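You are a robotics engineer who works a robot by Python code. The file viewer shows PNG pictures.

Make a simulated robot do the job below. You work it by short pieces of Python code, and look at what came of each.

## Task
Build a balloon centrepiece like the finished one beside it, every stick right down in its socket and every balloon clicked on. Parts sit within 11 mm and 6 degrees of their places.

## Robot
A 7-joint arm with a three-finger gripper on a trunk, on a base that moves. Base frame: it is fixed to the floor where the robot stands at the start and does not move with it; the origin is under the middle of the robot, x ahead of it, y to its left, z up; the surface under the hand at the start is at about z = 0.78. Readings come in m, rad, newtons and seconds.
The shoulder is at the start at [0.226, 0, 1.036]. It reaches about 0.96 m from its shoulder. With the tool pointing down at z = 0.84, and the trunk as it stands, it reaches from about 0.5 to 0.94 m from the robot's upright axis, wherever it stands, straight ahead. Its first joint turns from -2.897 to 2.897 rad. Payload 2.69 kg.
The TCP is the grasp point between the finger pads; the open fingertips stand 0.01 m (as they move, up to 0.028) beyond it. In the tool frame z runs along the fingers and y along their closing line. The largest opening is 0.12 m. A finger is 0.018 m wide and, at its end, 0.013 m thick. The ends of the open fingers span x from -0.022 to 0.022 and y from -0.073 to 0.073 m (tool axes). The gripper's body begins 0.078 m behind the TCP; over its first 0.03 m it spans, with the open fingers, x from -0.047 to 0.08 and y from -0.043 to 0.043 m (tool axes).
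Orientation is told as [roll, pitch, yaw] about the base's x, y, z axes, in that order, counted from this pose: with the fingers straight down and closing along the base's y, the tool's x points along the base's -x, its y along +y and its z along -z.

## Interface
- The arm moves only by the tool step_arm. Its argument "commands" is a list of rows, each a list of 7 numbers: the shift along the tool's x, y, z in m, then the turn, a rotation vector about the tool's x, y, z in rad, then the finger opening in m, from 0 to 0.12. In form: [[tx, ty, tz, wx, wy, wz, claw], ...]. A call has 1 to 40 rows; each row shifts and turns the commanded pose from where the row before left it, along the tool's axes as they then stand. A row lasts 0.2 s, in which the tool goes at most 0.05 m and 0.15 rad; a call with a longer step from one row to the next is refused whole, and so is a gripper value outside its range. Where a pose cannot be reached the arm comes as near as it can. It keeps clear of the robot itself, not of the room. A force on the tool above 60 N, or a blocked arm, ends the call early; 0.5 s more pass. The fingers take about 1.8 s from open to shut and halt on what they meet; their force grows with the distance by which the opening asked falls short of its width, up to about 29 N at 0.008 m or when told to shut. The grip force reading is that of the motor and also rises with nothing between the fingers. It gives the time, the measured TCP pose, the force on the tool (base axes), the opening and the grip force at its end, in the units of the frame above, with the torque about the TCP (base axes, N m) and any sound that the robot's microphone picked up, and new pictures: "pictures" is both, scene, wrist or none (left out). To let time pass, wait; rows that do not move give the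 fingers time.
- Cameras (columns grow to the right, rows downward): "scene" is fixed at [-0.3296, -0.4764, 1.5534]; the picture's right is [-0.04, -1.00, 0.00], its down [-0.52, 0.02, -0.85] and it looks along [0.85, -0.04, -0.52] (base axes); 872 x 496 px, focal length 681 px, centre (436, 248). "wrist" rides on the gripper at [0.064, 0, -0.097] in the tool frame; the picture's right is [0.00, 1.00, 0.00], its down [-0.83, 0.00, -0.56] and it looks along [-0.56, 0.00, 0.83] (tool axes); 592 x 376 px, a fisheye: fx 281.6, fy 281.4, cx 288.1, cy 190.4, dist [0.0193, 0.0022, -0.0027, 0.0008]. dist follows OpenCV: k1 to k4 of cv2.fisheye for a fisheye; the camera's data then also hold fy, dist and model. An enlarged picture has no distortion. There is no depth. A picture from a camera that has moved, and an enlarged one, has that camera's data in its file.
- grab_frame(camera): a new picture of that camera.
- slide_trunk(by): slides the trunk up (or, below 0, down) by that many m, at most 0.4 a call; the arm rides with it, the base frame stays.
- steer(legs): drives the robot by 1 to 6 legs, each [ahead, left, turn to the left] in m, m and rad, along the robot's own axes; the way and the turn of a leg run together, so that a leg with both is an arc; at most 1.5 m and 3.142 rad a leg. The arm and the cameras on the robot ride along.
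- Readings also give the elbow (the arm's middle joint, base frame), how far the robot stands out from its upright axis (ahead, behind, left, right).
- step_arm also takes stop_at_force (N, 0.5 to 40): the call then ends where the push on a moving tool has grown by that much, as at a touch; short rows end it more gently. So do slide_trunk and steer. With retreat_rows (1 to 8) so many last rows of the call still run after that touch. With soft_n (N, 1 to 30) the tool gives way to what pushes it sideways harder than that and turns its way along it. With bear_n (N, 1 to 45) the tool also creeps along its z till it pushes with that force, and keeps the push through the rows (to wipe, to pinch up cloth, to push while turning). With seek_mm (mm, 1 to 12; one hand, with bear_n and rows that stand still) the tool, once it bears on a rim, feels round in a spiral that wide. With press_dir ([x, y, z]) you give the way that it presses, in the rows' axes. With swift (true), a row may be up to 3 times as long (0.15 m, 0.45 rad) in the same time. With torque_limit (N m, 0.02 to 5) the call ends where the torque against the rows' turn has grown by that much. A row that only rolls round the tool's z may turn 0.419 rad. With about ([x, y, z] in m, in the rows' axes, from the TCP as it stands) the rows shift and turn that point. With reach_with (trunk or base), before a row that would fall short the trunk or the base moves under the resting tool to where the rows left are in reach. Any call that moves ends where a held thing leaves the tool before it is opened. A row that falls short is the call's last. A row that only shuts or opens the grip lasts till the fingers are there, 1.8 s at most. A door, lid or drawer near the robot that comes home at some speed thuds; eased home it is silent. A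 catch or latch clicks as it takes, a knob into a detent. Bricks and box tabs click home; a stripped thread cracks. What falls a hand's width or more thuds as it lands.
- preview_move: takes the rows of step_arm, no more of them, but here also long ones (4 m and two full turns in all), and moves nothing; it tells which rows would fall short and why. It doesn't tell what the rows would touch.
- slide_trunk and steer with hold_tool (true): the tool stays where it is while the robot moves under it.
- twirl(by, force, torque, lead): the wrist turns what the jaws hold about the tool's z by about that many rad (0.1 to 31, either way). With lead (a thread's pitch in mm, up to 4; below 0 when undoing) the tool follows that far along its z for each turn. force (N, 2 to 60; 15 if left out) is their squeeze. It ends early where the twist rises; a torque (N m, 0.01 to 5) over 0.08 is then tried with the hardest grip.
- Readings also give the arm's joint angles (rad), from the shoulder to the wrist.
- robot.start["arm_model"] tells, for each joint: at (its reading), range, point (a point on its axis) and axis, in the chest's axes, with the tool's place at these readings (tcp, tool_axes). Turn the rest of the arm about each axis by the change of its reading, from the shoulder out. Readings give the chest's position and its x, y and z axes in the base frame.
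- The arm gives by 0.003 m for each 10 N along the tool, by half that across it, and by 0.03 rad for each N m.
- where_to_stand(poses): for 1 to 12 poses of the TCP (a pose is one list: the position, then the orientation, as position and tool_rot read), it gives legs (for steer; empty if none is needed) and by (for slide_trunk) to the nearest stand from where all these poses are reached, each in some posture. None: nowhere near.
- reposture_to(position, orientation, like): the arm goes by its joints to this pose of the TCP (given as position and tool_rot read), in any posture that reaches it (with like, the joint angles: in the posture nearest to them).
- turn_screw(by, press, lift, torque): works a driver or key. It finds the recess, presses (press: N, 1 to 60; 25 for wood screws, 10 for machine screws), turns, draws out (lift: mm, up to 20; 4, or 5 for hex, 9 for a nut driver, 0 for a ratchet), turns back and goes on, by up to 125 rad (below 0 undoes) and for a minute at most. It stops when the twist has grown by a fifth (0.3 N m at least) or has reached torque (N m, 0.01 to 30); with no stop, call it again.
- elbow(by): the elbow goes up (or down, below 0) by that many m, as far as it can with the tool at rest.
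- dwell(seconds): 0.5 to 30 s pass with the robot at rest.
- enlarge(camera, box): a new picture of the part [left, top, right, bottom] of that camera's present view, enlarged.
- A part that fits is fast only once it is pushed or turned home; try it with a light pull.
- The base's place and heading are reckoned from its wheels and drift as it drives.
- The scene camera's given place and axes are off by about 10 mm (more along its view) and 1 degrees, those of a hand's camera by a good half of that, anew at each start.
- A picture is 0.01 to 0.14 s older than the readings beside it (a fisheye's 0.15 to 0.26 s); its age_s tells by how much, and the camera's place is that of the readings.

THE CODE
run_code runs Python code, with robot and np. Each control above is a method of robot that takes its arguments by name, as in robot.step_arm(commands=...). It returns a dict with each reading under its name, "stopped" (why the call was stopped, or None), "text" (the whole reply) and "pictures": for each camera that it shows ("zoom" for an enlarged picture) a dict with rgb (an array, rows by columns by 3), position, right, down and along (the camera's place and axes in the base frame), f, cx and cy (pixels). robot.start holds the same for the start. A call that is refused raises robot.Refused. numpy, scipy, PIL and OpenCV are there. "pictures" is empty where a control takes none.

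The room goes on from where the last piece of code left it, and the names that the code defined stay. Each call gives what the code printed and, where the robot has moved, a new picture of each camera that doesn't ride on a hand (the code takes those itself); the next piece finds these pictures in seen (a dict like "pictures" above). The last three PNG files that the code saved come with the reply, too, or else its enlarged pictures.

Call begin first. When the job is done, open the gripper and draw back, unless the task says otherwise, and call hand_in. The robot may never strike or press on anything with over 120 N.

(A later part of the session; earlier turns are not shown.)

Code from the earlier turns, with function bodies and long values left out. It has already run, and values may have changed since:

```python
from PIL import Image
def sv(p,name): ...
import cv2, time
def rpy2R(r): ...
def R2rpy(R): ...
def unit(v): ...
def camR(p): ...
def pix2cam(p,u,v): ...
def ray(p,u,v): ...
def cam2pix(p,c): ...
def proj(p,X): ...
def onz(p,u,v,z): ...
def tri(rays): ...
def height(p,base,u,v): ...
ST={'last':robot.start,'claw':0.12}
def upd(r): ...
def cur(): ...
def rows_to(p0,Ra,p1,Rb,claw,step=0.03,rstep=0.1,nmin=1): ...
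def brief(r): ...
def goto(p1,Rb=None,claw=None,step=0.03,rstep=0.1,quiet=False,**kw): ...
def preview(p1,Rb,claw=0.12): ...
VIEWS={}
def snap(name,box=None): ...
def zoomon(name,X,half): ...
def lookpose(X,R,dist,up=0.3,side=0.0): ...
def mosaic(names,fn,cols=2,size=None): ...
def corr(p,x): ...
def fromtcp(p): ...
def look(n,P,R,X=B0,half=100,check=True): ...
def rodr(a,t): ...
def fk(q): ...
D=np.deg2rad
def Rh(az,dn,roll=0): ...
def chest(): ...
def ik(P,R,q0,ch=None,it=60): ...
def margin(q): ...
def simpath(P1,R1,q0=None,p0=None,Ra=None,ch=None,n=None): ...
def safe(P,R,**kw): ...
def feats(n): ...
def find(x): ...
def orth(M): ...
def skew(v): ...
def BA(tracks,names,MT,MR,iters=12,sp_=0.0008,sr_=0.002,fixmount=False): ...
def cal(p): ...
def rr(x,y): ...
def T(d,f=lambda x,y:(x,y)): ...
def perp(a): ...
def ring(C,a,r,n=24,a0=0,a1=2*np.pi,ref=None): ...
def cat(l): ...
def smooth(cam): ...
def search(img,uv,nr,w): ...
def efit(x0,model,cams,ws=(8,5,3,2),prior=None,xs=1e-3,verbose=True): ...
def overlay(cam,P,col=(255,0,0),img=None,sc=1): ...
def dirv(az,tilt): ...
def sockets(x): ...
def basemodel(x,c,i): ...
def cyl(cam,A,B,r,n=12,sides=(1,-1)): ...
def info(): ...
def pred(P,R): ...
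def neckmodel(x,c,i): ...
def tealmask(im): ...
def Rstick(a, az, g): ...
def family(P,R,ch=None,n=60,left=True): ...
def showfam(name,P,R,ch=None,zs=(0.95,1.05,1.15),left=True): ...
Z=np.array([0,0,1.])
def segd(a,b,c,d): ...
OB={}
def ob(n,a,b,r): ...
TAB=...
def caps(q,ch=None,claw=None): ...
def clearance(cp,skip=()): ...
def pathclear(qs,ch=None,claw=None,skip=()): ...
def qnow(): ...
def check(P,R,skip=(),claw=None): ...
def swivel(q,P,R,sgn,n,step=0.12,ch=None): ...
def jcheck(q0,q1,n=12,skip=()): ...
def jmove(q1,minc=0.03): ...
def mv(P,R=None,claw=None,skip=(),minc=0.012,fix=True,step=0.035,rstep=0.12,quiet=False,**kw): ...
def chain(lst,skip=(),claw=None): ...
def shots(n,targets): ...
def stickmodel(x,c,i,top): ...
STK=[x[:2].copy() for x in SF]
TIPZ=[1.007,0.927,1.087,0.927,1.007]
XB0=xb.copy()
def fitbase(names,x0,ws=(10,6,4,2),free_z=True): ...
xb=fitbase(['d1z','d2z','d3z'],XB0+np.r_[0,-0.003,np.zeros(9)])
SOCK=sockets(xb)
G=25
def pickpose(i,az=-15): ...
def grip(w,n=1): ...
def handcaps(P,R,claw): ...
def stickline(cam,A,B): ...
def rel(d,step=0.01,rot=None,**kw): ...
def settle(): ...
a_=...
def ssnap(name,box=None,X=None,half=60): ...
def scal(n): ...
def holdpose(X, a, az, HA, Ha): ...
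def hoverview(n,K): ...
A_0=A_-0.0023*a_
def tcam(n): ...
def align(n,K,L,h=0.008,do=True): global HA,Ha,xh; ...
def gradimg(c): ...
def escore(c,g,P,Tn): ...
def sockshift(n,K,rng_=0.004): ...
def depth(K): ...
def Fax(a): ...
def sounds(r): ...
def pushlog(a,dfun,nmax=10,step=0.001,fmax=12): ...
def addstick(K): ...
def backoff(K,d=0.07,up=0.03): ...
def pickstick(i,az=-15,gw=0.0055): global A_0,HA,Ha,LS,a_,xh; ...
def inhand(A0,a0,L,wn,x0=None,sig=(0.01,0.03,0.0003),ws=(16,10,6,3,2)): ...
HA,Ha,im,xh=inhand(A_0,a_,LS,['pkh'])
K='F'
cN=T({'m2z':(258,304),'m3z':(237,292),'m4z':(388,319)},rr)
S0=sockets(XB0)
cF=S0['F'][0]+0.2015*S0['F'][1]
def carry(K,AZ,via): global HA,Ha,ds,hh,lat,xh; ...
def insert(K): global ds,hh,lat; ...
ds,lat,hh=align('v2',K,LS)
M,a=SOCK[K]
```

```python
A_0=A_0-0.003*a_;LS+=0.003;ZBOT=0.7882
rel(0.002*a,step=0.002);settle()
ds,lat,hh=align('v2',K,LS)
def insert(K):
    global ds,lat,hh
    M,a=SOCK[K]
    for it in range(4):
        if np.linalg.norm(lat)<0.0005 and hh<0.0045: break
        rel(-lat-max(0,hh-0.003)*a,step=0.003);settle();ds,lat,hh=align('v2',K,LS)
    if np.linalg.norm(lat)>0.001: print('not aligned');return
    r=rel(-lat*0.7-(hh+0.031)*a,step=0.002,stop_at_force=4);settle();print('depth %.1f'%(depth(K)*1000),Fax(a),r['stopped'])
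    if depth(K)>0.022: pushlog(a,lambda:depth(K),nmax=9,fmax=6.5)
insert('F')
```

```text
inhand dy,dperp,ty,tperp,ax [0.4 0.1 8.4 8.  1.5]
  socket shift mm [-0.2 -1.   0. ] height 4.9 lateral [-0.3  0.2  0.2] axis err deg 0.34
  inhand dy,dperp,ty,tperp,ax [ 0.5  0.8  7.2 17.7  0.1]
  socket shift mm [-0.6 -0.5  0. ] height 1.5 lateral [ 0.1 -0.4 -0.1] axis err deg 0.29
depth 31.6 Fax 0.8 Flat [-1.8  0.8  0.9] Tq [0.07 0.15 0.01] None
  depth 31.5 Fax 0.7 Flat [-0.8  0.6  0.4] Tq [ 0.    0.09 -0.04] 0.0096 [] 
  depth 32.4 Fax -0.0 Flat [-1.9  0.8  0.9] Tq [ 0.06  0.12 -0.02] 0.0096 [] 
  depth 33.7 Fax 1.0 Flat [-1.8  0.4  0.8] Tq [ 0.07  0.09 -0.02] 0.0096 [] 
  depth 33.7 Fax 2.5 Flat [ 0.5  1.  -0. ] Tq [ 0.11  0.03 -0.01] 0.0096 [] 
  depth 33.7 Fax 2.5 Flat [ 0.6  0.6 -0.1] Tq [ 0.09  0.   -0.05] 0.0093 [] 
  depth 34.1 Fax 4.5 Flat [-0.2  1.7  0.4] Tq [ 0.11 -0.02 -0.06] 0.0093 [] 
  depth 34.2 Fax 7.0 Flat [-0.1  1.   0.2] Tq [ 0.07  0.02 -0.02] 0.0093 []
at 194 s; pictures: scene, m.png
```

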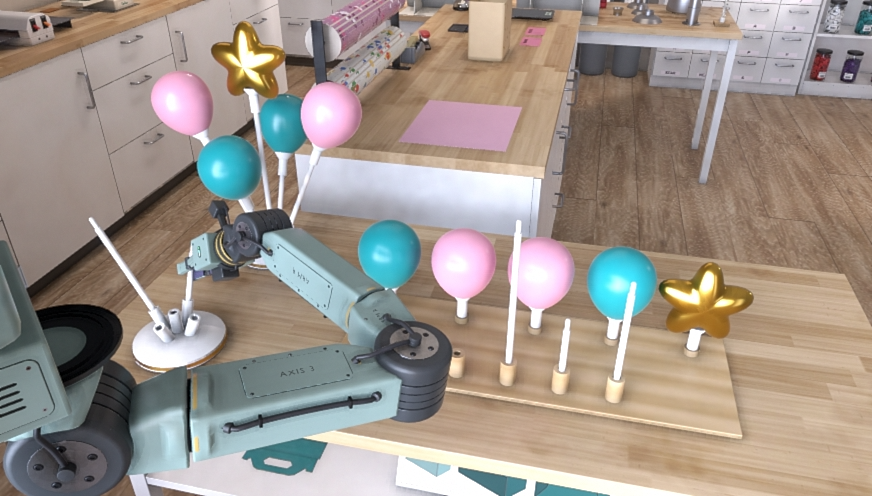

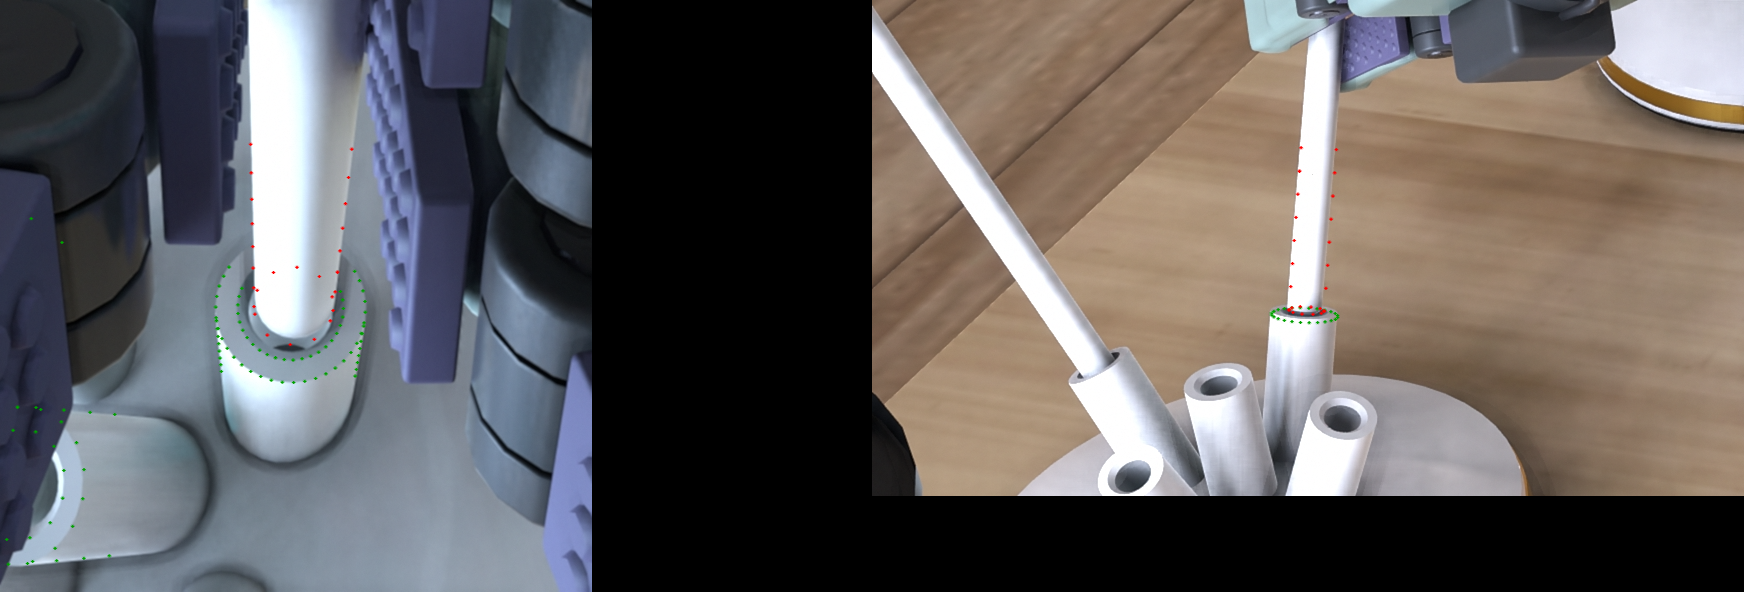

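```python
def release(K):
    M,a=SOCK[K];F=np.array(ST['last']['force'])@a
    rel(max(0.001,F*0.00035)*a,step=0.002);grip(0.016);grip(0.034);addstick(K)
    backoff(K,0.055,0.012);settle()
release('F')
def Rtop(axis,azcam):
    # tool z along -axis, camera (tool x) toward azimuth azcam
    z=-unit(axis);h=np.array([np.cos(D(azcam)),np.sin(D(azcam)),0]);x=unit(h-z*(h@z));return np.c_[x,np.cross(z,x),z]
M,a=SOCK['N'];yaw=np.rad2deg(xb[3])
for azc in (yaw,yaw+180):
  for tl in (0,24):
    R=Rtop(dirv(D(yaw+180),D(tl)),azc);Pn=M-0.008*a-0.018*R[:,2]
    print(azc,tl);chain([([0.60,-0.17,1.0],Rh(35,45)),(Pn+[-0.02,-0.05,0.12],Rtop(Z,azc if azc==yaw else 90)),(Pn-0.06*R[:,2],R),(Pn,R),(Pn-0.035*TAB['u'],R)],skip=('sockN',),claw=0.034)
```

```text
opening 0.0156 grip 0.0 F [0.1, -0.1, 0.0] None
opening 0.0338 grip 0.0 F [0.2, -0.3, -0.3] None
at [ 0.662  -0.1276  0.9243] err mm [ 1.7  1.7 -5.4] mrad [0. 0. 0.] q [ 0.49  1.44 -1.45  2.16 -1.31  0.8   0.07] elb [ 0.25 -0.48  1.  ] F [-0.2, -0.1, 0.2] cl (0.061, 'fc', 'sockF')
-19.194114957707296 0
[ 0.6  -0.17  1.  ] True [ 0.67  1.73 -1.22  2.36 -1.35  0.93  0.2 ] q1max 0.67 elb [ 0.19 -0.49  1.11] (0.043, 'fb', 'stF')
[ 0.578 -0.1    0.977] True [ 0.1   2.16 -1.43  2.03 -0.98  1.43  1.29] q1max 0.65 elb [ 0.35 -0.38  1.24] (0.101, 'fa', 'stL')
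[ 0.598 -0.05   0.917] True [-0.11  2.12 -1.6   2.01 -1.08  1.32  1.41] q1max 0.05 elb [ 0.4  -0.35  1.23] (0.037, 'fa', 'stL')
[ 0.598 -0.05   0.857] True [-0.15  2.06 -1.73  2.05 -1.19  1.23  1.46] q1max -0.13 elb [ 0.42 -0.35  1.2 ] (0.006, 'fb', 'sockR')
[ 0.565 -0.041  0.857] True [-0.13  2.09 -1.7   2.16 -1.19  1.2   1.54] q1max -0.13 elb [ 0.41 -0.35  1.21] (0.022, 'fb', 'sockR')
-19.194114957707296 24
[ 0.6  -0.17  1.  ] True [ 0.67  1.73 -1.22  2.36 -1.35  0.93  0.2 ] q1max 0.67 elb [ 0.19 -0.49  1.11] (0.043, 'fb', 'stF')
[ 0.572 -0.098  0.975] True [ 0.11  2.16 -1.42  2.06 -0.98  1.42  1.31] q1max 0.65 elb [ 0.35 -0.38  1.24] (0.103, 'fa', 'stL')
[ 0.569 -0.04   0.91 ] True [-0.09  2.16 -1.51  2.36 -1.52  1.3   1.89] q1max 0.09 elb [ 0.39 -0.34  1.24] (0.056, 'fa', 'stL')
[ 0.592 -0.048  0.855] True [-0.16  2.1  -1.7   2.34 -1.69  1.24  1.92] q1max -0.13 elb [ 0.42 -0.34  1.21] (0.008, 'fb', 'sockR')
[ 0.558 -0.039  0.855] True [-0.17  2.11 -1.67  2.42 -1.68  1.26  2.02] q1max -0.16 elb [ 0.42 -0.33  1.22] (0.024, 'fb', 'sockR')
160.80588504229272 0
[ 0.6  -0.17  1.  ] True [ 0.67  1.73 -1.22  2.36 -1.35  0.93  0.2 ] q1max 0.67 elb [ 0.19 -0.49  1.11] (0.043, 'fb', 'stF')
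[ 0.578 -0.1    0.977] True [ 0.07  2.01 -1.35  2.03 -1.08  1.56 -0.53] q1max 0.63 elb [ 0.37 -0.4   1.2 ] (0.089, 'fb', 'stF')
[ 0.598 -0.05   0.917] True [-0.13  1.8  -1.4   2.01 -1.3   1.62 -1.61] q1max 0.05 elb [ 0.44 -0.37  1.12] (0.028, 'fc', 'stL')
[ 0.598 -0.05   0.857] True [-0.13  1.73 -1.52  2.05 -1.41  1.54 -1.59] q1max -0.13 elb [ 0.44 -0.38  1.1 ] (0.006, 'fc', 'sockL')
[ 0.565 -0.041  0.857] True [-0.11  1.73 -1.5   2.16 -1.4   1.54 -1.5 ] q1max -0.11 elb [ 0.44 -0.38  1.1 ] (0.022, 'fc', 'sockL')
160.80588504229272 24
[ 0.6  -0.17  1.  ] True [ 0.67  1.73 -1.22  2.36 -1.35  0.93  0.2 ] q1max 0.67 elb [ 0.19 -0.49  1.11] (0.043, 'fb', 'stF')
[ 0.572 -0.098  0.975] True [ 0.08  2.01 -1.34  2.06 -1.08  1.56 -0.51] q1max 0.64 elb [ 0.37 -0.4   1.2 ] (0.093, 'fb', 'stF')
[ 0.569 -0.04   0.91 ] True [-0.11  2.   -1.45  2.36 -1.59  1.47 -1.25] q1max 0.06 elb [ 0.42 -0.36  1.19] (0.047, 'fc', 'stL')
[ 0.592 -0.048  0.855] True [-0.14  1.93 -1.62  2.34 -1.75  1.4  -1.25] q1max -0.13 elb [ 0.43 -0.36  1.16] (0.008, 'fc', 'sockL')
[ 0.558 -0.039  0.855] True [-0.16  1.94 -1.6   2.42 -1.74  1.43 -1.15] q1max -0.15 elb [ 0.43 -0.35  1.17] (0.024, 'fc', 'sockL')
at 199 s; pictures: scene
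```

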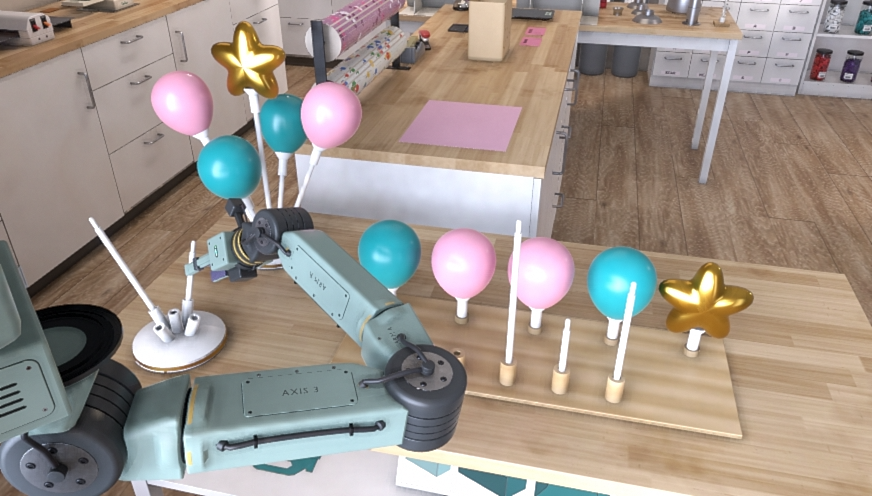

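```python
M,a=SOCK['N'];out=np.array([np.cos(D(yaw+180)),np.sin(D(yaw+180)),0])
R=Rtop(dirv(D(yaw+180),D(8)),yaw+180);Pn=M-0.008*a-0.018*R[:,2]+0.002*out
mv([0.61,-0.18,0.99],Rh(38,42),fix=False,quiet=True)
mv(Pn+[-0.02,-0.05,0.13],Rtop(Z,90),fix=False,quiet=True)
mv(Pn-0.09*R[:,2]+[0,0,0],R,fix=False,quiet=True)
mv(Pn-0.045*R[:,2],R)
zoomon('n0',M,100);dsb,im=sockshift('n0','N');print(dsb)
p,Rc=cur();mosaic([overlay(tcam('n0'),[p+Rc@np.array([0,0,z]) for z in np.arange(0,0.07,0.005)],img=im),snap('n0f')['rgb']],'m.png')
```

```text
at [ 0.5876 -0.047   0.9008] err mm [-0.7 -0.1 -0.4] mrad [-3. -3. -2.] q [-0.12  1.79 -1.42  2.15 -1.44  1.59 -1.49] elb [ 0.43 -0.37  1.12] F [-0.2, -0.3, 0.8] cl (0.03, 'fa', 'sockN')
[-0.0002 -0.001   0.    ]
at 208 s; pictures: scene, m.png
```

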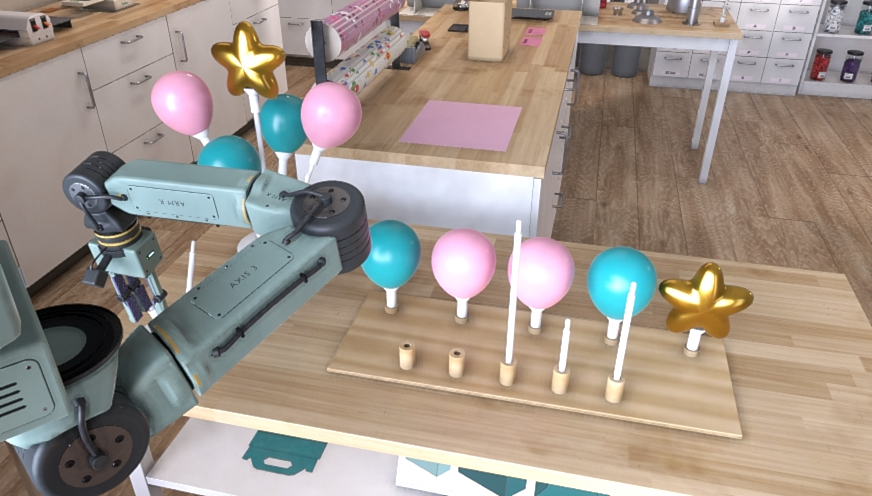

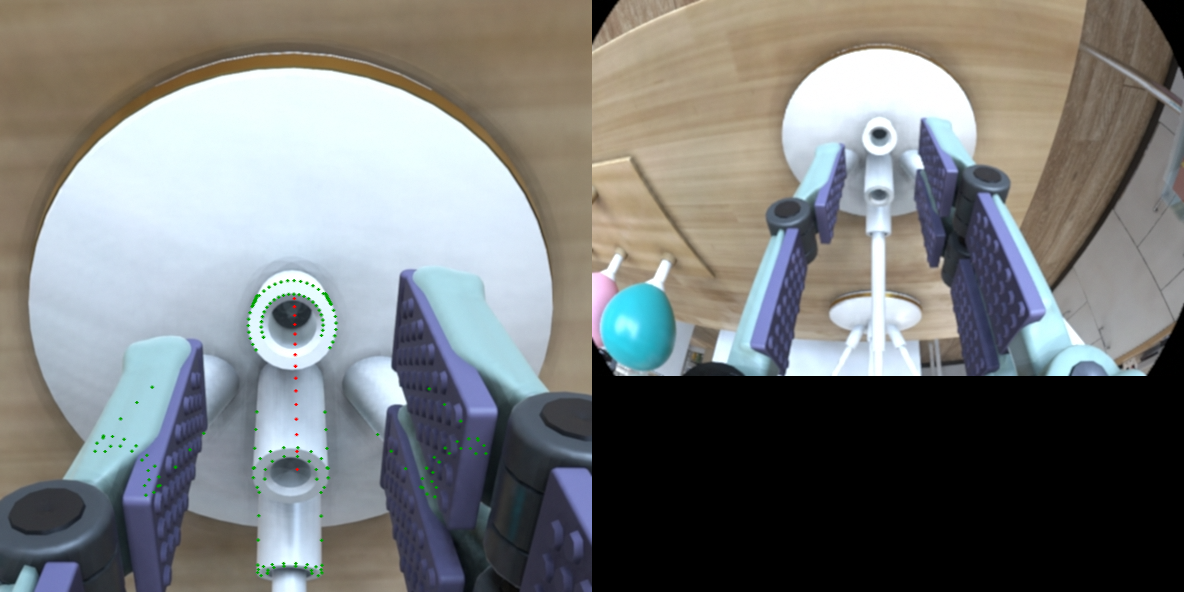

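```python
r=rel(Pn+dsb-cur()[0],step=0.005,stop_at_force=4);brief(r)
if not r['stopped']:
    grip(0.025);grip(0.012);r=settle();brief(r);print(r['wrist_torque'])
    PD=cur()[0];pull=np.array([np.cos(D(159)),np.sin(D(159)),0])
    r=rel(0.008*pull,step=0.001,stop_at_force=12);brief(r);r=settle();print(r['force'],r['wrist_torque'],(cur()[0]-PD)*1000)
    zoomon('n1',M,100);dsb2,im=sockshift('n1','N',0.008);print(dsb2);Image.fromarray(im).save('w.png')
```

```text
t 209.8 pos [ 0.595  -0.0483  0.8551] rpy [-0.004 -0.141 -0.337] F [0.3, -0.6, -0.5] open 0.0338 grip 0.1 stopped None
opening 0.0245 grip 0.2 F [0.3, 0.8, 0.0] None
opening 0.0193 grip 23.1 F [-3.0, -2.7, 0.0] None
t 211.7 pos [ 0.5963 -0.0506  0.857 ] rpy [-0.007 -0.139 -0.336] F [-2.8, -2.8, 0.2] open 0.0193 grip 22.5 stopped None
[0.02, 0.04, -0.01]
t 213.8 pos [ 0.5913 -0.0474  0.854 ] rpy [-0.009 -0.147 -0.342] F [4.1, -3.4, -0.4] open 0.0187 grip 22.8 stopped None
[3.0, -2.5, -0.6] [0.08, -0.19, -0.08] [-5.   3.2 -3. ]
[-0.0041  0.0021  0.    ]
at 214 s; pictures: scene, w.png
```

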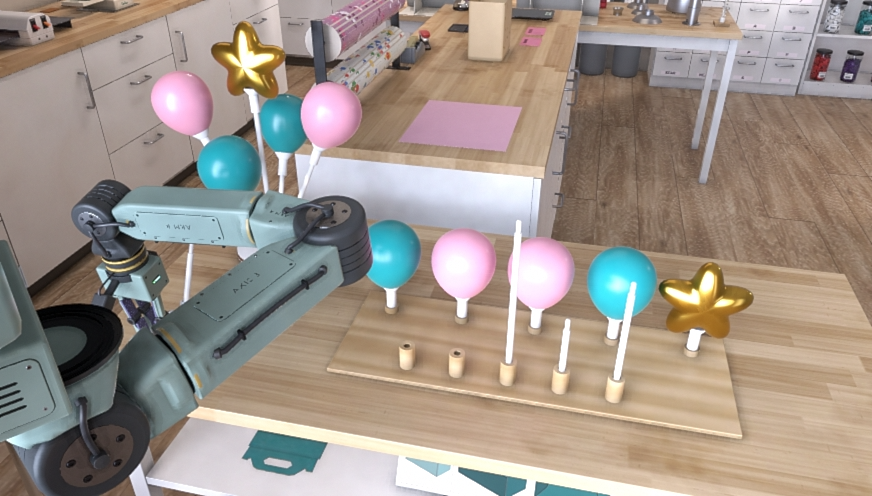

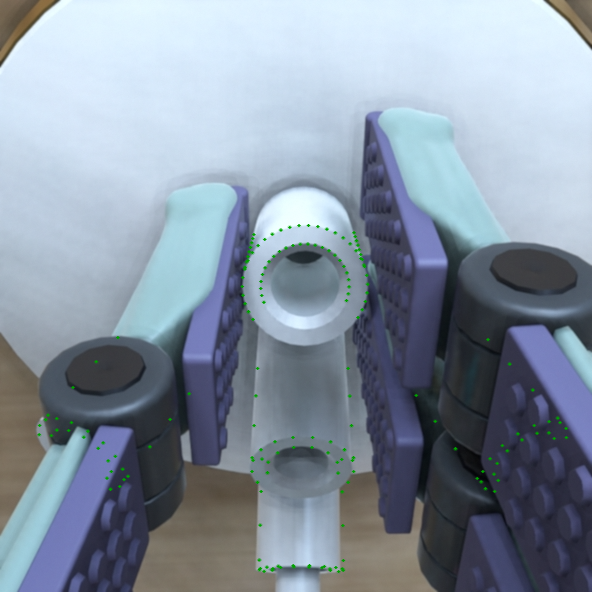

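```python
r=rel(0.029*pull+[0,0,0.0005],step=0.002,stop_at_force=10);brief(r);r=settle();print(r['force'],r['wrist_torque'],(cur()[0]-PD)*1000)
rel(-0.001*pull,step=0.001);grip(0.026);grip(0.036);settle();moved=cur()[0]-PD;moved[2]=0;print(moved)
xg=xb.copy();xg[:2]+=moved[:2]+dsb[:2]
def setbase(x):
    global xb,SOCK
    xb=x.copy();SOCK=sockets(xb)
    for k,(M,a) in SOCK.items():
        ob('sock'+k,M-0.04*a,M-0.008*a,0.0115)
        if 'st'+k in OB: addstick(k)
setbase(xg)
p,Rc=cur();rel(-0.06*Rc[:,2],step=0.012);settle()
zoomon('n2',SOCK['C'][0]-[0,0,0.03],130)
mosaic([overlay(cal('n2'),basemodel(xb,cal('n2'),0)[0])],'m.png',cols=1)
```

```text
t 217.7 pos [ 0.5611 -0.0355  0.856 ] rpy [-0.006 -0.15  -0.339] F [4.0, -2.0, 0.3] open 0.0187 grip 23.2 stopped None
[4.2, -2.2, 1.1] [-0.13, -0.17, -0.06] [-35.2  15.1  -1. ]
opening 0.0256 grip 0.1 F [-0.6, -0.1, 0.5] None
opening 0.0355 grip 0.0 F [0.4, 0.2, 0.4] None
[-0.0353  0.0157  0.    ]
at 222 s; pictures: scene, m.png
```

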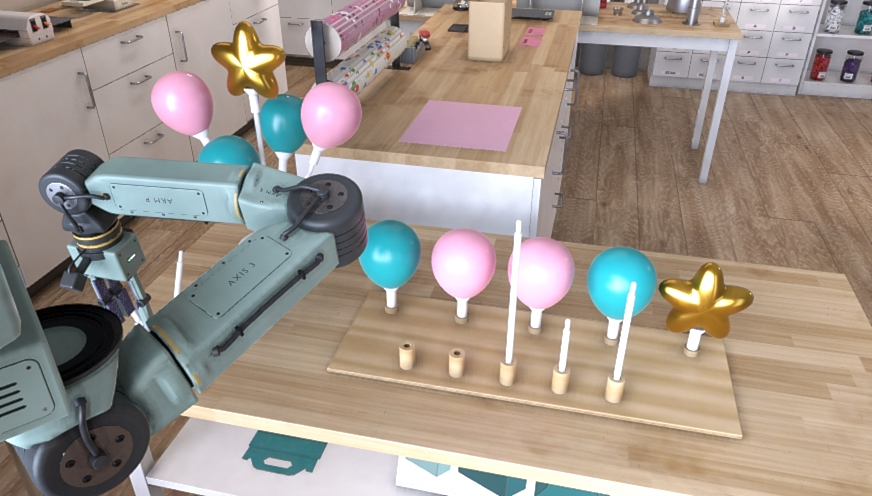

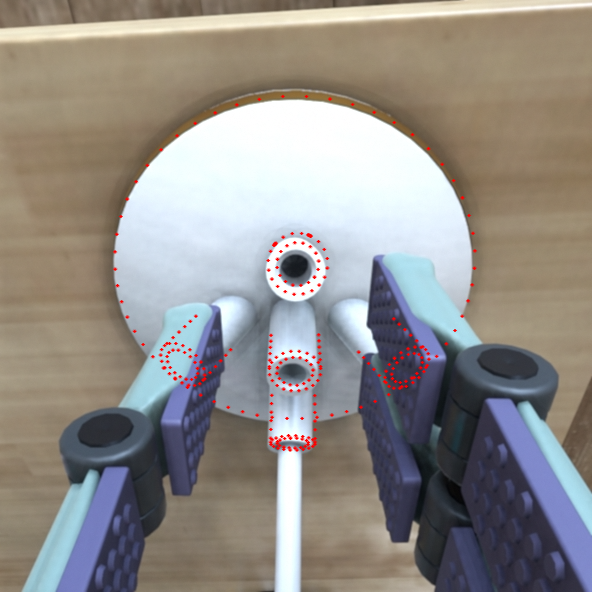

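```python
B0=SOCK['C'][0]-[0,0,0.02]
mv(cur()[0]+[0,-0.06,0.08],Rtop(Z,100),fix=False,quiet=True)
mv([0.57,-0.15,0.99],Rh(65,45),fix=False,quiet=True);grip(0.1)
mv([0.575,-0.105,0.95],Rh(68,42));shots('e1',{'z':(B0,95)})
mv([0.56,-0.135,0.94],Rh(58,28));shots('e2',{'z':(B0,95)})
setbase(fitbase(['e1z','e2z'],xb,ws=(8,5,3,2)));print(xb[:4],np.rad2deg(xb[3]))
mosaic([overlay(cal(n),basemodel(xb,cal(n),0)[0]) for n in ['e1z','e2z']],'m.png')
```

```text
opening 0.0996 grip 0.0 F [-0.2, 0.4, -0.8] None
at [ 0.5747 -0.1065  0.9487] err mm [-0.3 -1.5 -1.3] mrad [ 2. -4.  2.] q [ 0.5   1.39 -1.28  2.28 -1.2   1.13 -0.42] elb [ 0.25 -0.48  0.98] F [1.1, 0.5, -0.3] cl (0.045, 'fb', 'stF')
at [ 0.5609 -0.1356  0.9402] err mm [ 0.9 -0.6  0.2] mrad [-2.  2. -2.] q [ 0.76  1.18 -1.36  2.4  -1.27  0.99 -0.44] elb [ 0.16 -0.47  0.91] F [-1.1, 0.4, -0.1] cl (0.086, 'fb', 'stF')
  fit median px 0.76
[ 0.6013 -0.0479  0.8473 -0.3289] -18.844319507093328
at 233 s; pictures: scene, m.png
```

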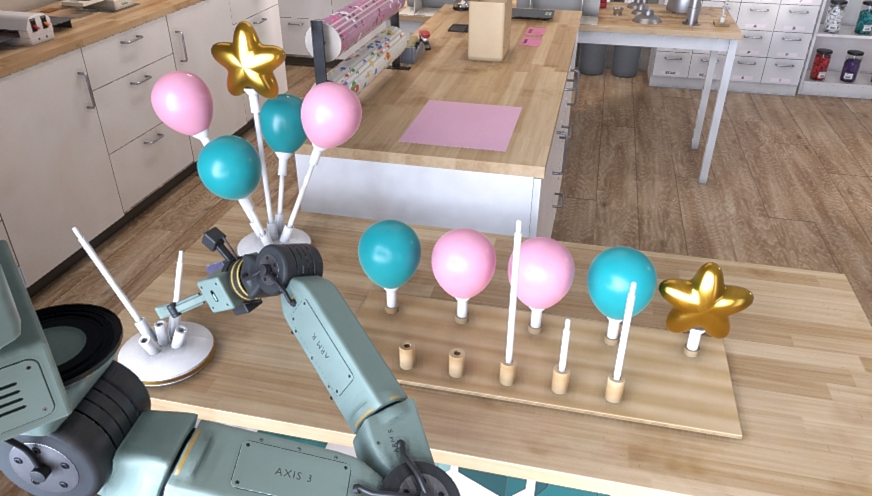

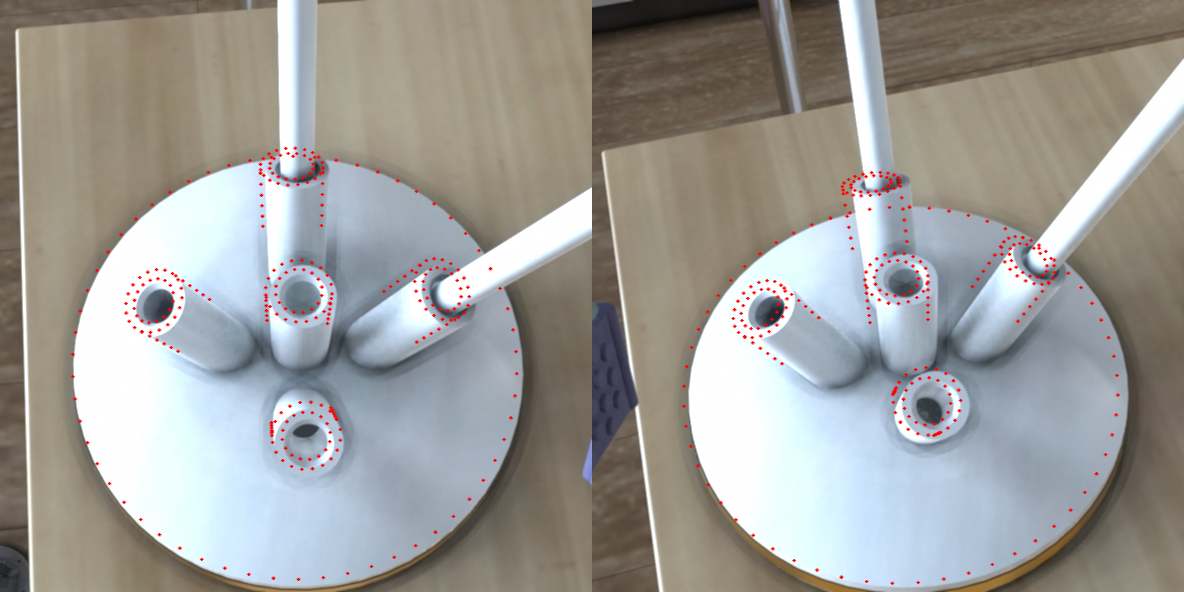

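```python
XB0[2]=0.8495
def findbase(names,x0,rng_=0.008,yaws=(0,)):
    cs=[cal(n) if isinstance(n,str) else n for n in names];gs=[gradimg(c) for c in cs];gr=np.arange(-rng_,rng_+1e-9,0.0005);best=None
    for dyaw in yaws:
        x=XB0.copy();x[[0,1,3]]=x0[[0,1,3]];x[3]+=dyaw;ms=[basemodel(x,c,0) for c in cs]
        b=max((sum(escore(c,g,P+[dx,dy,0],Tn) for c,g,(P,Tn) in zip(cs,gs,ms)),dx,dy,dyaw) for dx in gr for dy in gr)
        if best is None or b>best: best=b
    x=XB0.copy();x[[0,1,3]]=x0[[0,1,3]]+np.array(best[1:]);return fitbase(cs,x,ws=(3,2),free_z=False)
for n in ['e1z','e2z']: print(findbase([n],xb)[:4])
setbase(findbase(['e1z','e2z'],xb));print(xb[:4],np.rad2deg(xb[3]))
mosaic([overlay(cal(n),basemodel(xb,cal(n),0)[0]) for n in ['e1z','e2z']],'m.png')
P,R=pickpose(2);M,a=SOCK['C'];f=unit(np.r_[R[:2,2],0])
chain([([0.55,-0.25,1.0],Rh(40,28)),([0.49,-0.46,1.0],Rh(-5,26)),(P-0.055*f+[0,0,0.07],R),(P-0.04*f,R),(P,R),(P+[0,0,0.075],R),([0.52,-0.47,1.0],Rh(-5,25)),([0.55,-0.32,1.0],Rh(25,25)),([0.58,-0.14,0.995],Rh(62,25)),(M+0.14*a,Rstick(a,65,G)),(M+0.058*a,Rstick(a,65,G))],skip=('stk2',),claw=0.034)
```

```text
fit median px 0.37
[ 0.6014 -0.0508  0.8495 -0.3402]
  fit median px 0.36
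[ 0.6026 -0.0513  0.8495 -0.3419]
  fit median px 0.56
[ 0.6015 -0.0508  0.8495 -0.3386] -19.400335341265638
[ 0.55 -0.25  1.  ] True [ 0.96  1.25 -1.18  2.37 -1.2   1.03 -0.32] q1max 0.96 elb [ 0.08 -0.47  0.94] (0.095, 'fa', 'sockR')
[ 0.49 -0.46  1.  ] True [ 1.37  1.27 -1.22  2.39 -1.63  0.92  0.1 ] q1max 1.37 elb [-0.04 -0.41  0.94] (0.126, 'fb', 'bal0')
[ 0.448 -0.615  0.955] True [ 1.41  1.18 -1.28  2.06 -1.6   0.88 -0.2 ] q1max 1.42 elb [-0.04 -0.39  0.91] (0.063, 'fb', 'stk3')
[ 0.462 -0.619  0.885] True [ 1.42  1.08 -1.4   2.03 -1.69  0.81 -0.28] q1max 1.42 elb [-0.03 -0.38  0.87] (0.04, 'fc', 'hold2')
[ 0.501 -0.629  0.885] True [ 1.3   1.1  -1.39  1.96 -1.75  0.78 -0.21] q1max 1.36 elb [-0.01 -0.4   0.88] (0.028, 'fc', 'hold2')
[ 0.501 -0.629  0.96 ] True [ 1.26  1.22 -1.26  1.97 -1.68  0.85 -0.12] q1max 1.29 elb [-0.01 -0.43  0.92] (0.043, 'fbp', 'stk3')
[ 0.52 -0.47  1.  ] True [ 1.28  1.26 -1.23  2.33 -1.7   0.9   0.13] q1max 1.29 elb [-0.02 -0.42  0.94] (0.065, 'fc', 'stk3')
[ 0.55 -0.32  1.  ] True [ 1.1   1.22 -1.21  2.37 -1.35  0.95 -0.21] q1max 1.27 elb [ 0.04 -0.45  0.93] (0.105, 'fc', 'bal0')
[ 0.58  -0.14   0.995] True [ 0.64  1.22 -1.21  2.28 -1.11  1.04 -0.5 ] q1max 1.06 elb [ 0.2  -0.48  0.93] (0.087, 'fc', 'stF')
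[ 0.602 -0.051  0.99 ] True [ 0.43  1.29 -1.28  2.31 -1.26  0.88 -0.33] q1max 0.59 elb [ 0.27 -0.47  0.95] (0.048, 'fc', 'stF')
[ 0.602 -0.051  0.908] True [ 0.51  1.17 -1.49  2.31 -1.39  0.84 -0.46] q1max 0.51 elb [ 0.24 -0.46  0.9 ] (0.016, 'fc', 'stF')
at 233 s; pictures: m.png
```

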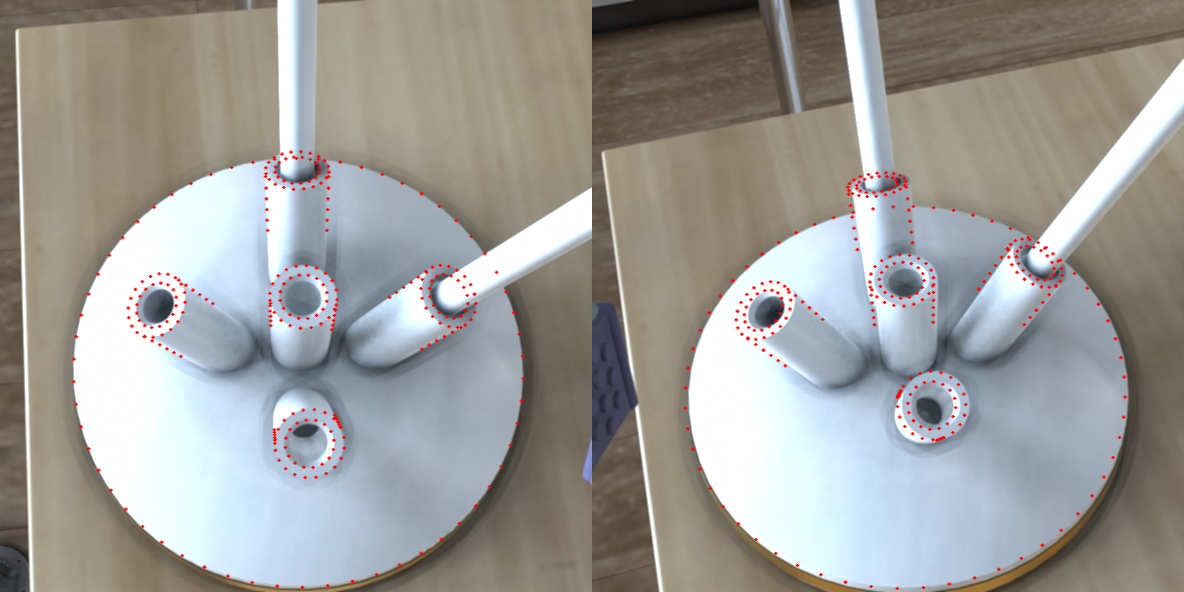

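```python
xb[:2]=[0.602,-0.051];setbase(xb)
def pickstick(i,az=-15,gw=0.0052):
    global A_0,a_,xh,HA,Ha,LS
    P,R=pickpose(i,az);f=unit(np.r_[R[:2,2],0]);sk=('stk%d'%i,)
    mv(P-0.055*f+[0,0,0.06],R,fix=False,skip=sk,quiet=True);mv(P-0.04*f,R,skip=sk,quiet=True);mv(P,R,skip=sk,step=0.015,minc=0.005)
    snap('pk',[148,40,428,320]);c=cal('pk');im=overlay(c,stickline(c,np.r_[STK[i],0.83],np.r_[STK[i],TIPZ[i]-0.018]))
    grip(0.016);grip(gw);settle();PG,RG=cur()
    A_0=RG.T@(np.r_[STK[i],0.7895]-PG);a_=RG.T@Z;LS=TIPZ[i]-0.7895
    r=rel([0,0,0.05],stop_at_force=6)
    if r['stopped']: raise RuntimeError(r['text'])
    rel([0,0,0.025]);OB.pop('stk%d'%i);settle();snap('pkh',[148,40,428,320]);HA,Ha,im2,xh=inhand(A_0,a_,LS,['pkh']);brief(ST['last'])
    mosaic([im,im2],'p.png')
mv([0.55,-0.25,1.0],Rh(40,28),fix=False,quiet=True);grip(0.036)
r=upd(robot.elbow(by=0.1));info()
mv([0.49,-0.46,1.0],Rh(-5,26),fix=False)
ZG=0.895
pickstick(2)
carry('C',66,[([0.52,-0.47,1.02],Rh(-5,25)),([0.55,-0.32,1.02],Rh(25,25)),([0.58,-0.14,1.01],Rh(62,25))])
```

```text
opening 0.0361 grip 0.2 F [0.5, -0.1, 0.0] None
elbow [0.0467, -0.4707, 1.0312] q [1.063, 1.548, -1.311, 2.37, -0.944, 0.757, -0.511]
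at [ 0.4904 -0.4593  1.001 ] err mm [0.4 0.7 1. ] mrad [-1.  4. -0.] q [ 1.51  1.82 -1.43  2.38 -1.29  0.37 -0.01] elb [-0.07 -0.38  1.13] F [0.4, 0.0, -0.3] cl (0.127, 'fb', 'stk2')
at [ 0.5015 -0.6287  0.8967] err mm [ 0.6  0.7 -1.7] mrad [ 1.  1. -2.] q [ 1.32  1.62 -1.69  1.97 -1.41  0.32 -0.18] elb [-0.03 -0.43  1.04] F [-0.1, 0.8, -0.5] cl (0.04, 'fc', 'hold2')
opening 0.0158 grip 0.0 F [1.2, -0.2, -0.1] None
opening 0.0099 grip 11.4 F [-0.2, -0.6, 1.0] None
  inhand dy,dperp,ty,tperp,ax [-0.7 -0.8  7.5  1.9  0. ]
t 251.2 pos [ 0.5018 -0.6291  0.97  ] rpy [-0.001  1.132  2.88 ] F [-0.2, -0.5, -0.4] open 0.0099 grip 11.5 stopped None
at [ 0.599  -0.0567  0.9918] err mm [-0.4 -0.2  0.1] mrad [-3. -6. -1.] q [ 0.5   1.56 -1.37  2.3  -0.98  0.66 -0.53] elb [ 0.24 -0.49  1.03] F [-1.0, -0.3, 0.0] cl (0.064, 'fc', 'stF')
  inhand dy,dperp,ty,tperp,ax [ -1.5  -8.2  -2.2 -67.8  -0. ]
at [ 0.6036 -0.05    0.9643] err mm [ 0.4  0.1 -0.3] mrad [-2.  3. -3.] q [ 0.47  1.6  -1.46  2.29 -1.04  0.65 -0.5 ] elb [ 0.26 -0.49  1.05] F [-0.5, -0.5, 0.1] cl (0.051, 'fc', 'stF')
  inhand dy,dperp,ty,tperp,ax [ -1.6  -8.6  -2.6 -73.1   0. ]
  socket shift mm [-0.2  1.1  0. ] height 7.7 lateral [ 0.4 -1.2  0. ] axis err deg 0.14
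at 259 s; pictures: scene, p.png, w.png, m.png
```

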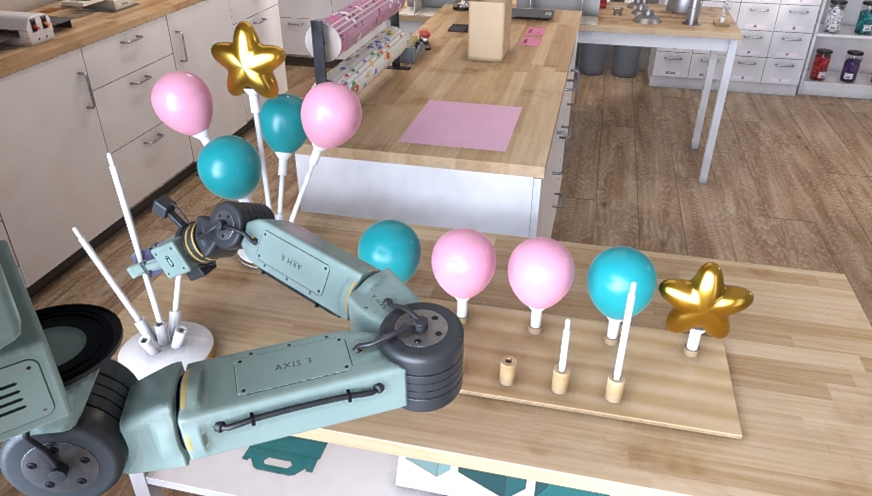

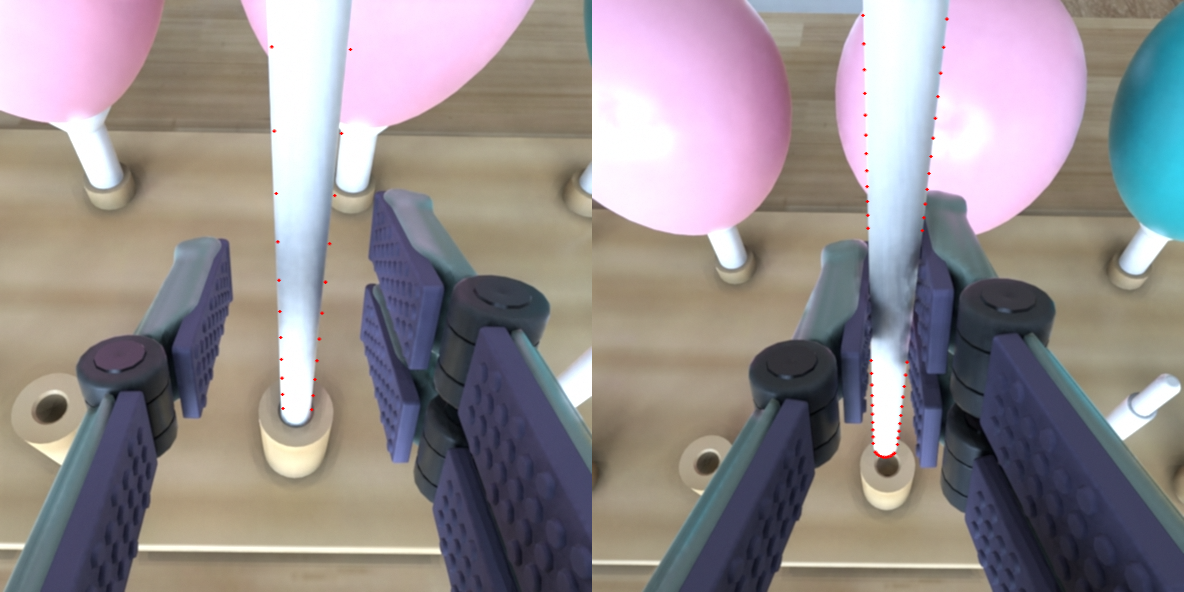

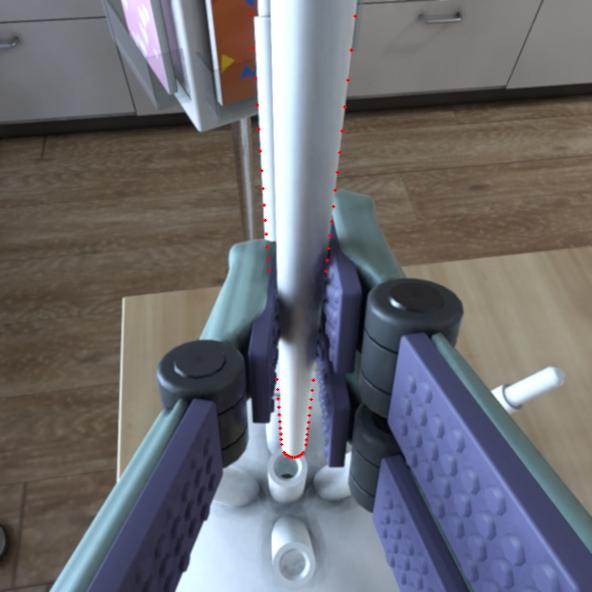

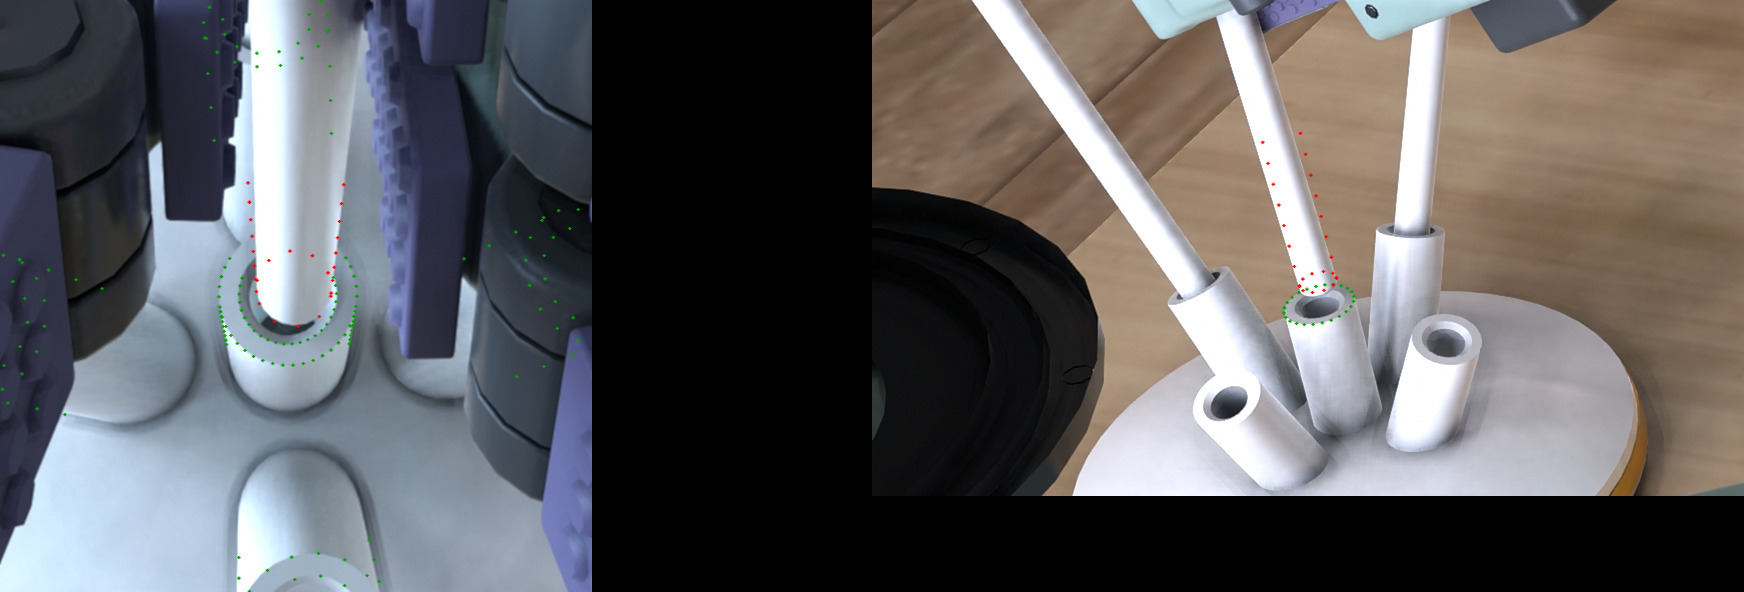

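```python
K='C';M,a=SOCK[K]
HA,Ha,im,xh=inhand(A_0,a_,LS,['pkh']);XH0=xh.copy()
HA,Ha,im,xh=inhand(A_0,a_,LS,['v1h'],XH0,ws=(2,2));Image.fromarray(im).save('w.png')
def align(n,K,L):
    global HA,Ha,xh
    M,a=SOCK[K];snap(n+'h',[148,40,428,320]);HA,Ha,im0,xh=inhand(A_0,a_,L,[n+'h'],xh,ws=(3,2))
    zoomon(n,M,50);ds,im=sockshift(n,K);p,Rc=cur();A=p+Rc@HA;e=A-(M+ds);lat=e-a*(e@a)
    print('  socket shift mm',np.round(ds*1000,1),'height %.1f'%(e@a*1000),'lateral',np.round(lat*1000,1),'axis err deg %.2f'%np.rad2deg(np.arccos(min(1,(Rc@Ha)@a))))
    c=tcam(n);im=overlay(c,np.vstack([cyl(c,A,A+0.05*Rc@Ha,0.005,8)[0],ring(A,Rc@Ha,0.005,10)[0]]),img=im)
    ssnap(n+'S',X=M+0.02*a,half=42);c=scal(n+'S')
    im2=overlay(c,np.vstack([cyl(c,A,A+0.05*Rc@Ha,0.005,8)[0],ring(A,Rc@Ha,0.005,10)[0]]),img=overlay(c,ring(M+ds,a,0.0095,24)[0],(0,160,0)))
    mosaic([im0,im,im2[:,140:732]],'m.png',cols=3);return ds,lat,e@a
rel(0.006*a);P2,R1=holdpose(M+0.010*a,a,66,HA,Ha);mv(P2,R1,step=0.005,rstep=0.03)
ds,lat,hh=align('v1',K,LS)
```

```text
inhand dy,dperp,ty,tperp,ax [-0.7 -0.8  7.5  1.9  0. ]
  inhand dy,dperp,ty,tperp,ax [-0.7 -1.1  7.  -2.8  0. ]
at [ 0.5985 -0.0558  0.9661] err mm [-1.   0.4 -0.6] mrad [ 2. -4.  1.] q [ 0.51  1.52 -1.46  2.31 -1.03  0.63 -0.56] elb [ 0.24 -0.49  1.02] F [-0.3, -0.9, -0.5] cl (0.053, 'fc', 'stF')
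  inhand dy,dperp,ty,tperp,ax [-0.7 -1.   7.2 -2.4  0. ]
  socket shift mm [-1.5  1.1  0. ] height 9.4 lateral [ 0.9 -0.4  0. ] axis err deg 0.25
at 262 s; pictures: scene, w.png, m.png
```

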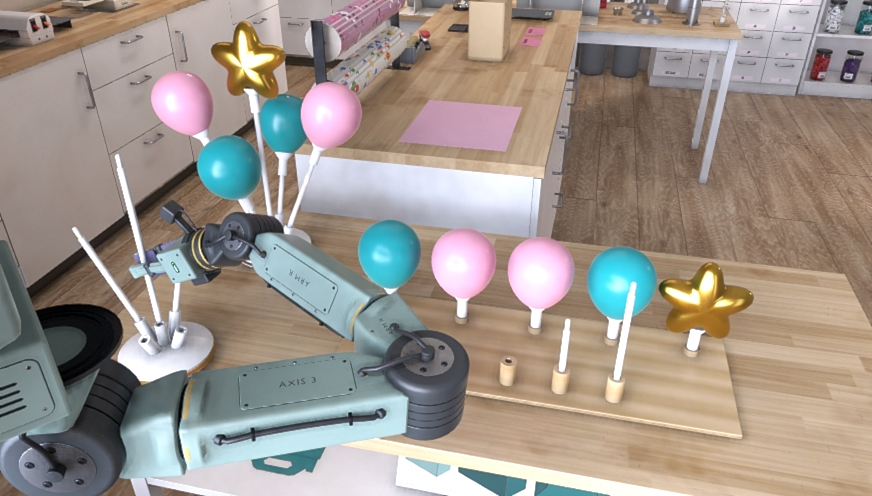

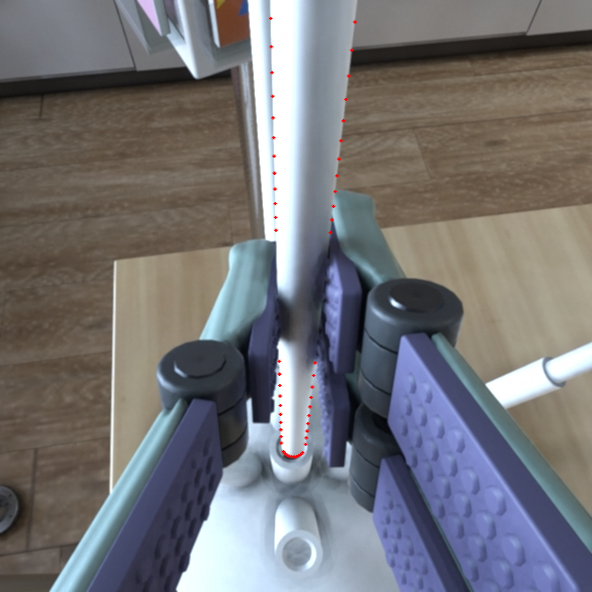

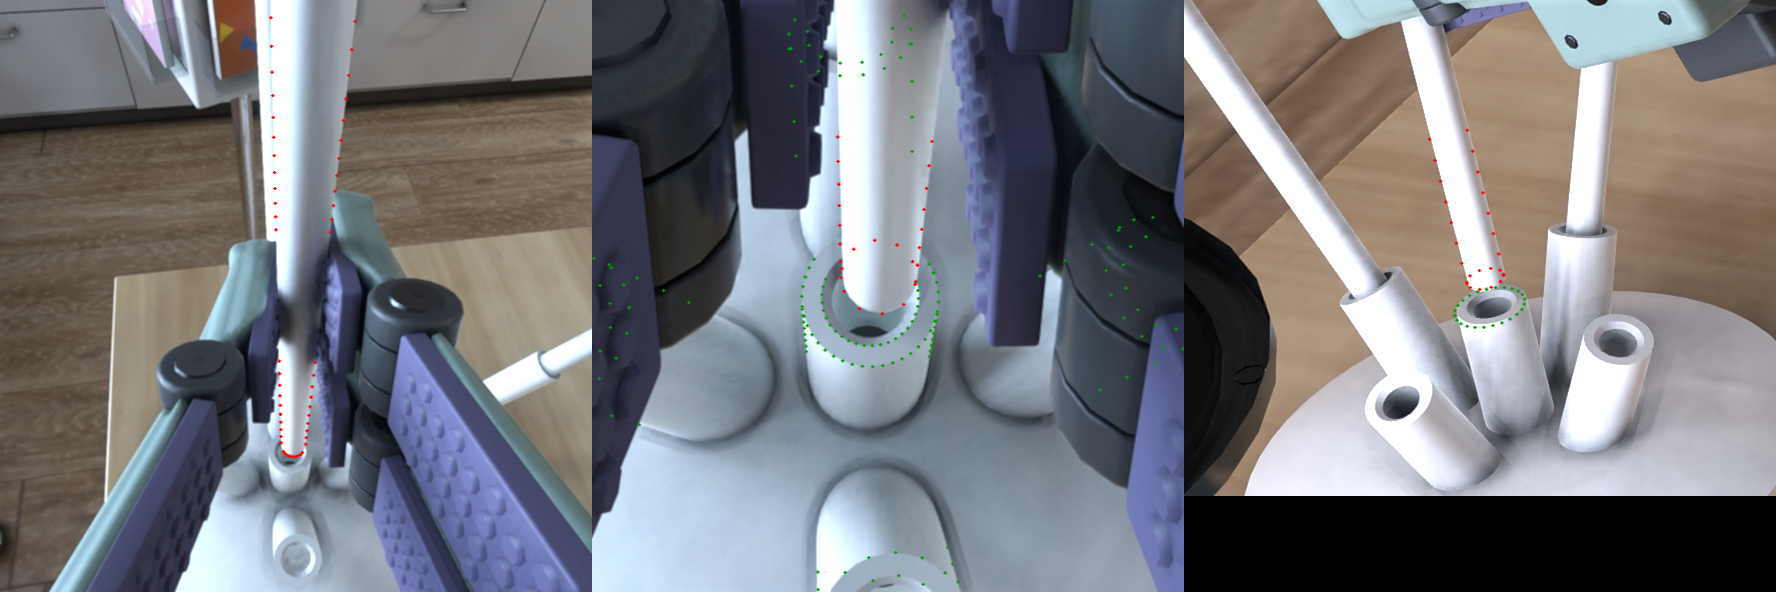

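```python
A_0=A_0-0.0013*a_;LS+=0.0013;XB0[2]=0.850;xb[2]=0.850;setbase(xb);xh[3]+=0.004
ds,lat,hh=align('v1',K,LS)
insert('C')
```

```text
inhand dy,dperp,ty,tperp,ax [-0.7 -0.8  7.  -4.   0. ]
  socket shift mm [-1.6  1.   0. ] height 7.6 lateral [1.2 0.  0. ] axis err deg 0.33
  inhand dy,dperp,ty,tperp,ax [ -0.8  -1.9   5.7 -11.8   0. ]
  socket shift mm [-0.   0.6  0. ] height 3.2 lateral [-0.5 -0.   0. ] axis err deg 0.77
depth 31.0 Fax -0.3 Flat [-0.1  0.5  0. ] Tq [ 0.02 -0.01 -0.03] None
  depth 32.5 Fax 0.2 Flat [-0.9 -0.5  0. ] Tq [ 0.    0.02 -0.01] 0.0099 [] 
  depth 32.9 Fax 0.7 Flat [0.9 0.8 0. ] Tq [0.   0.   0.01] 0.0099 [] 
  depth 32.9 Fax 3.7 Flat [-0.5 -0.8  0. ] Tq [-0.07  0.    0.03] 0.0099 [] 
  depth 33.0 Fax 8.3 Flat [-0.3 -1.   0. ] Tq [0.01 0.01 0.  ] 0.0099 []
at 271 s; pictures: scene, m.png
```

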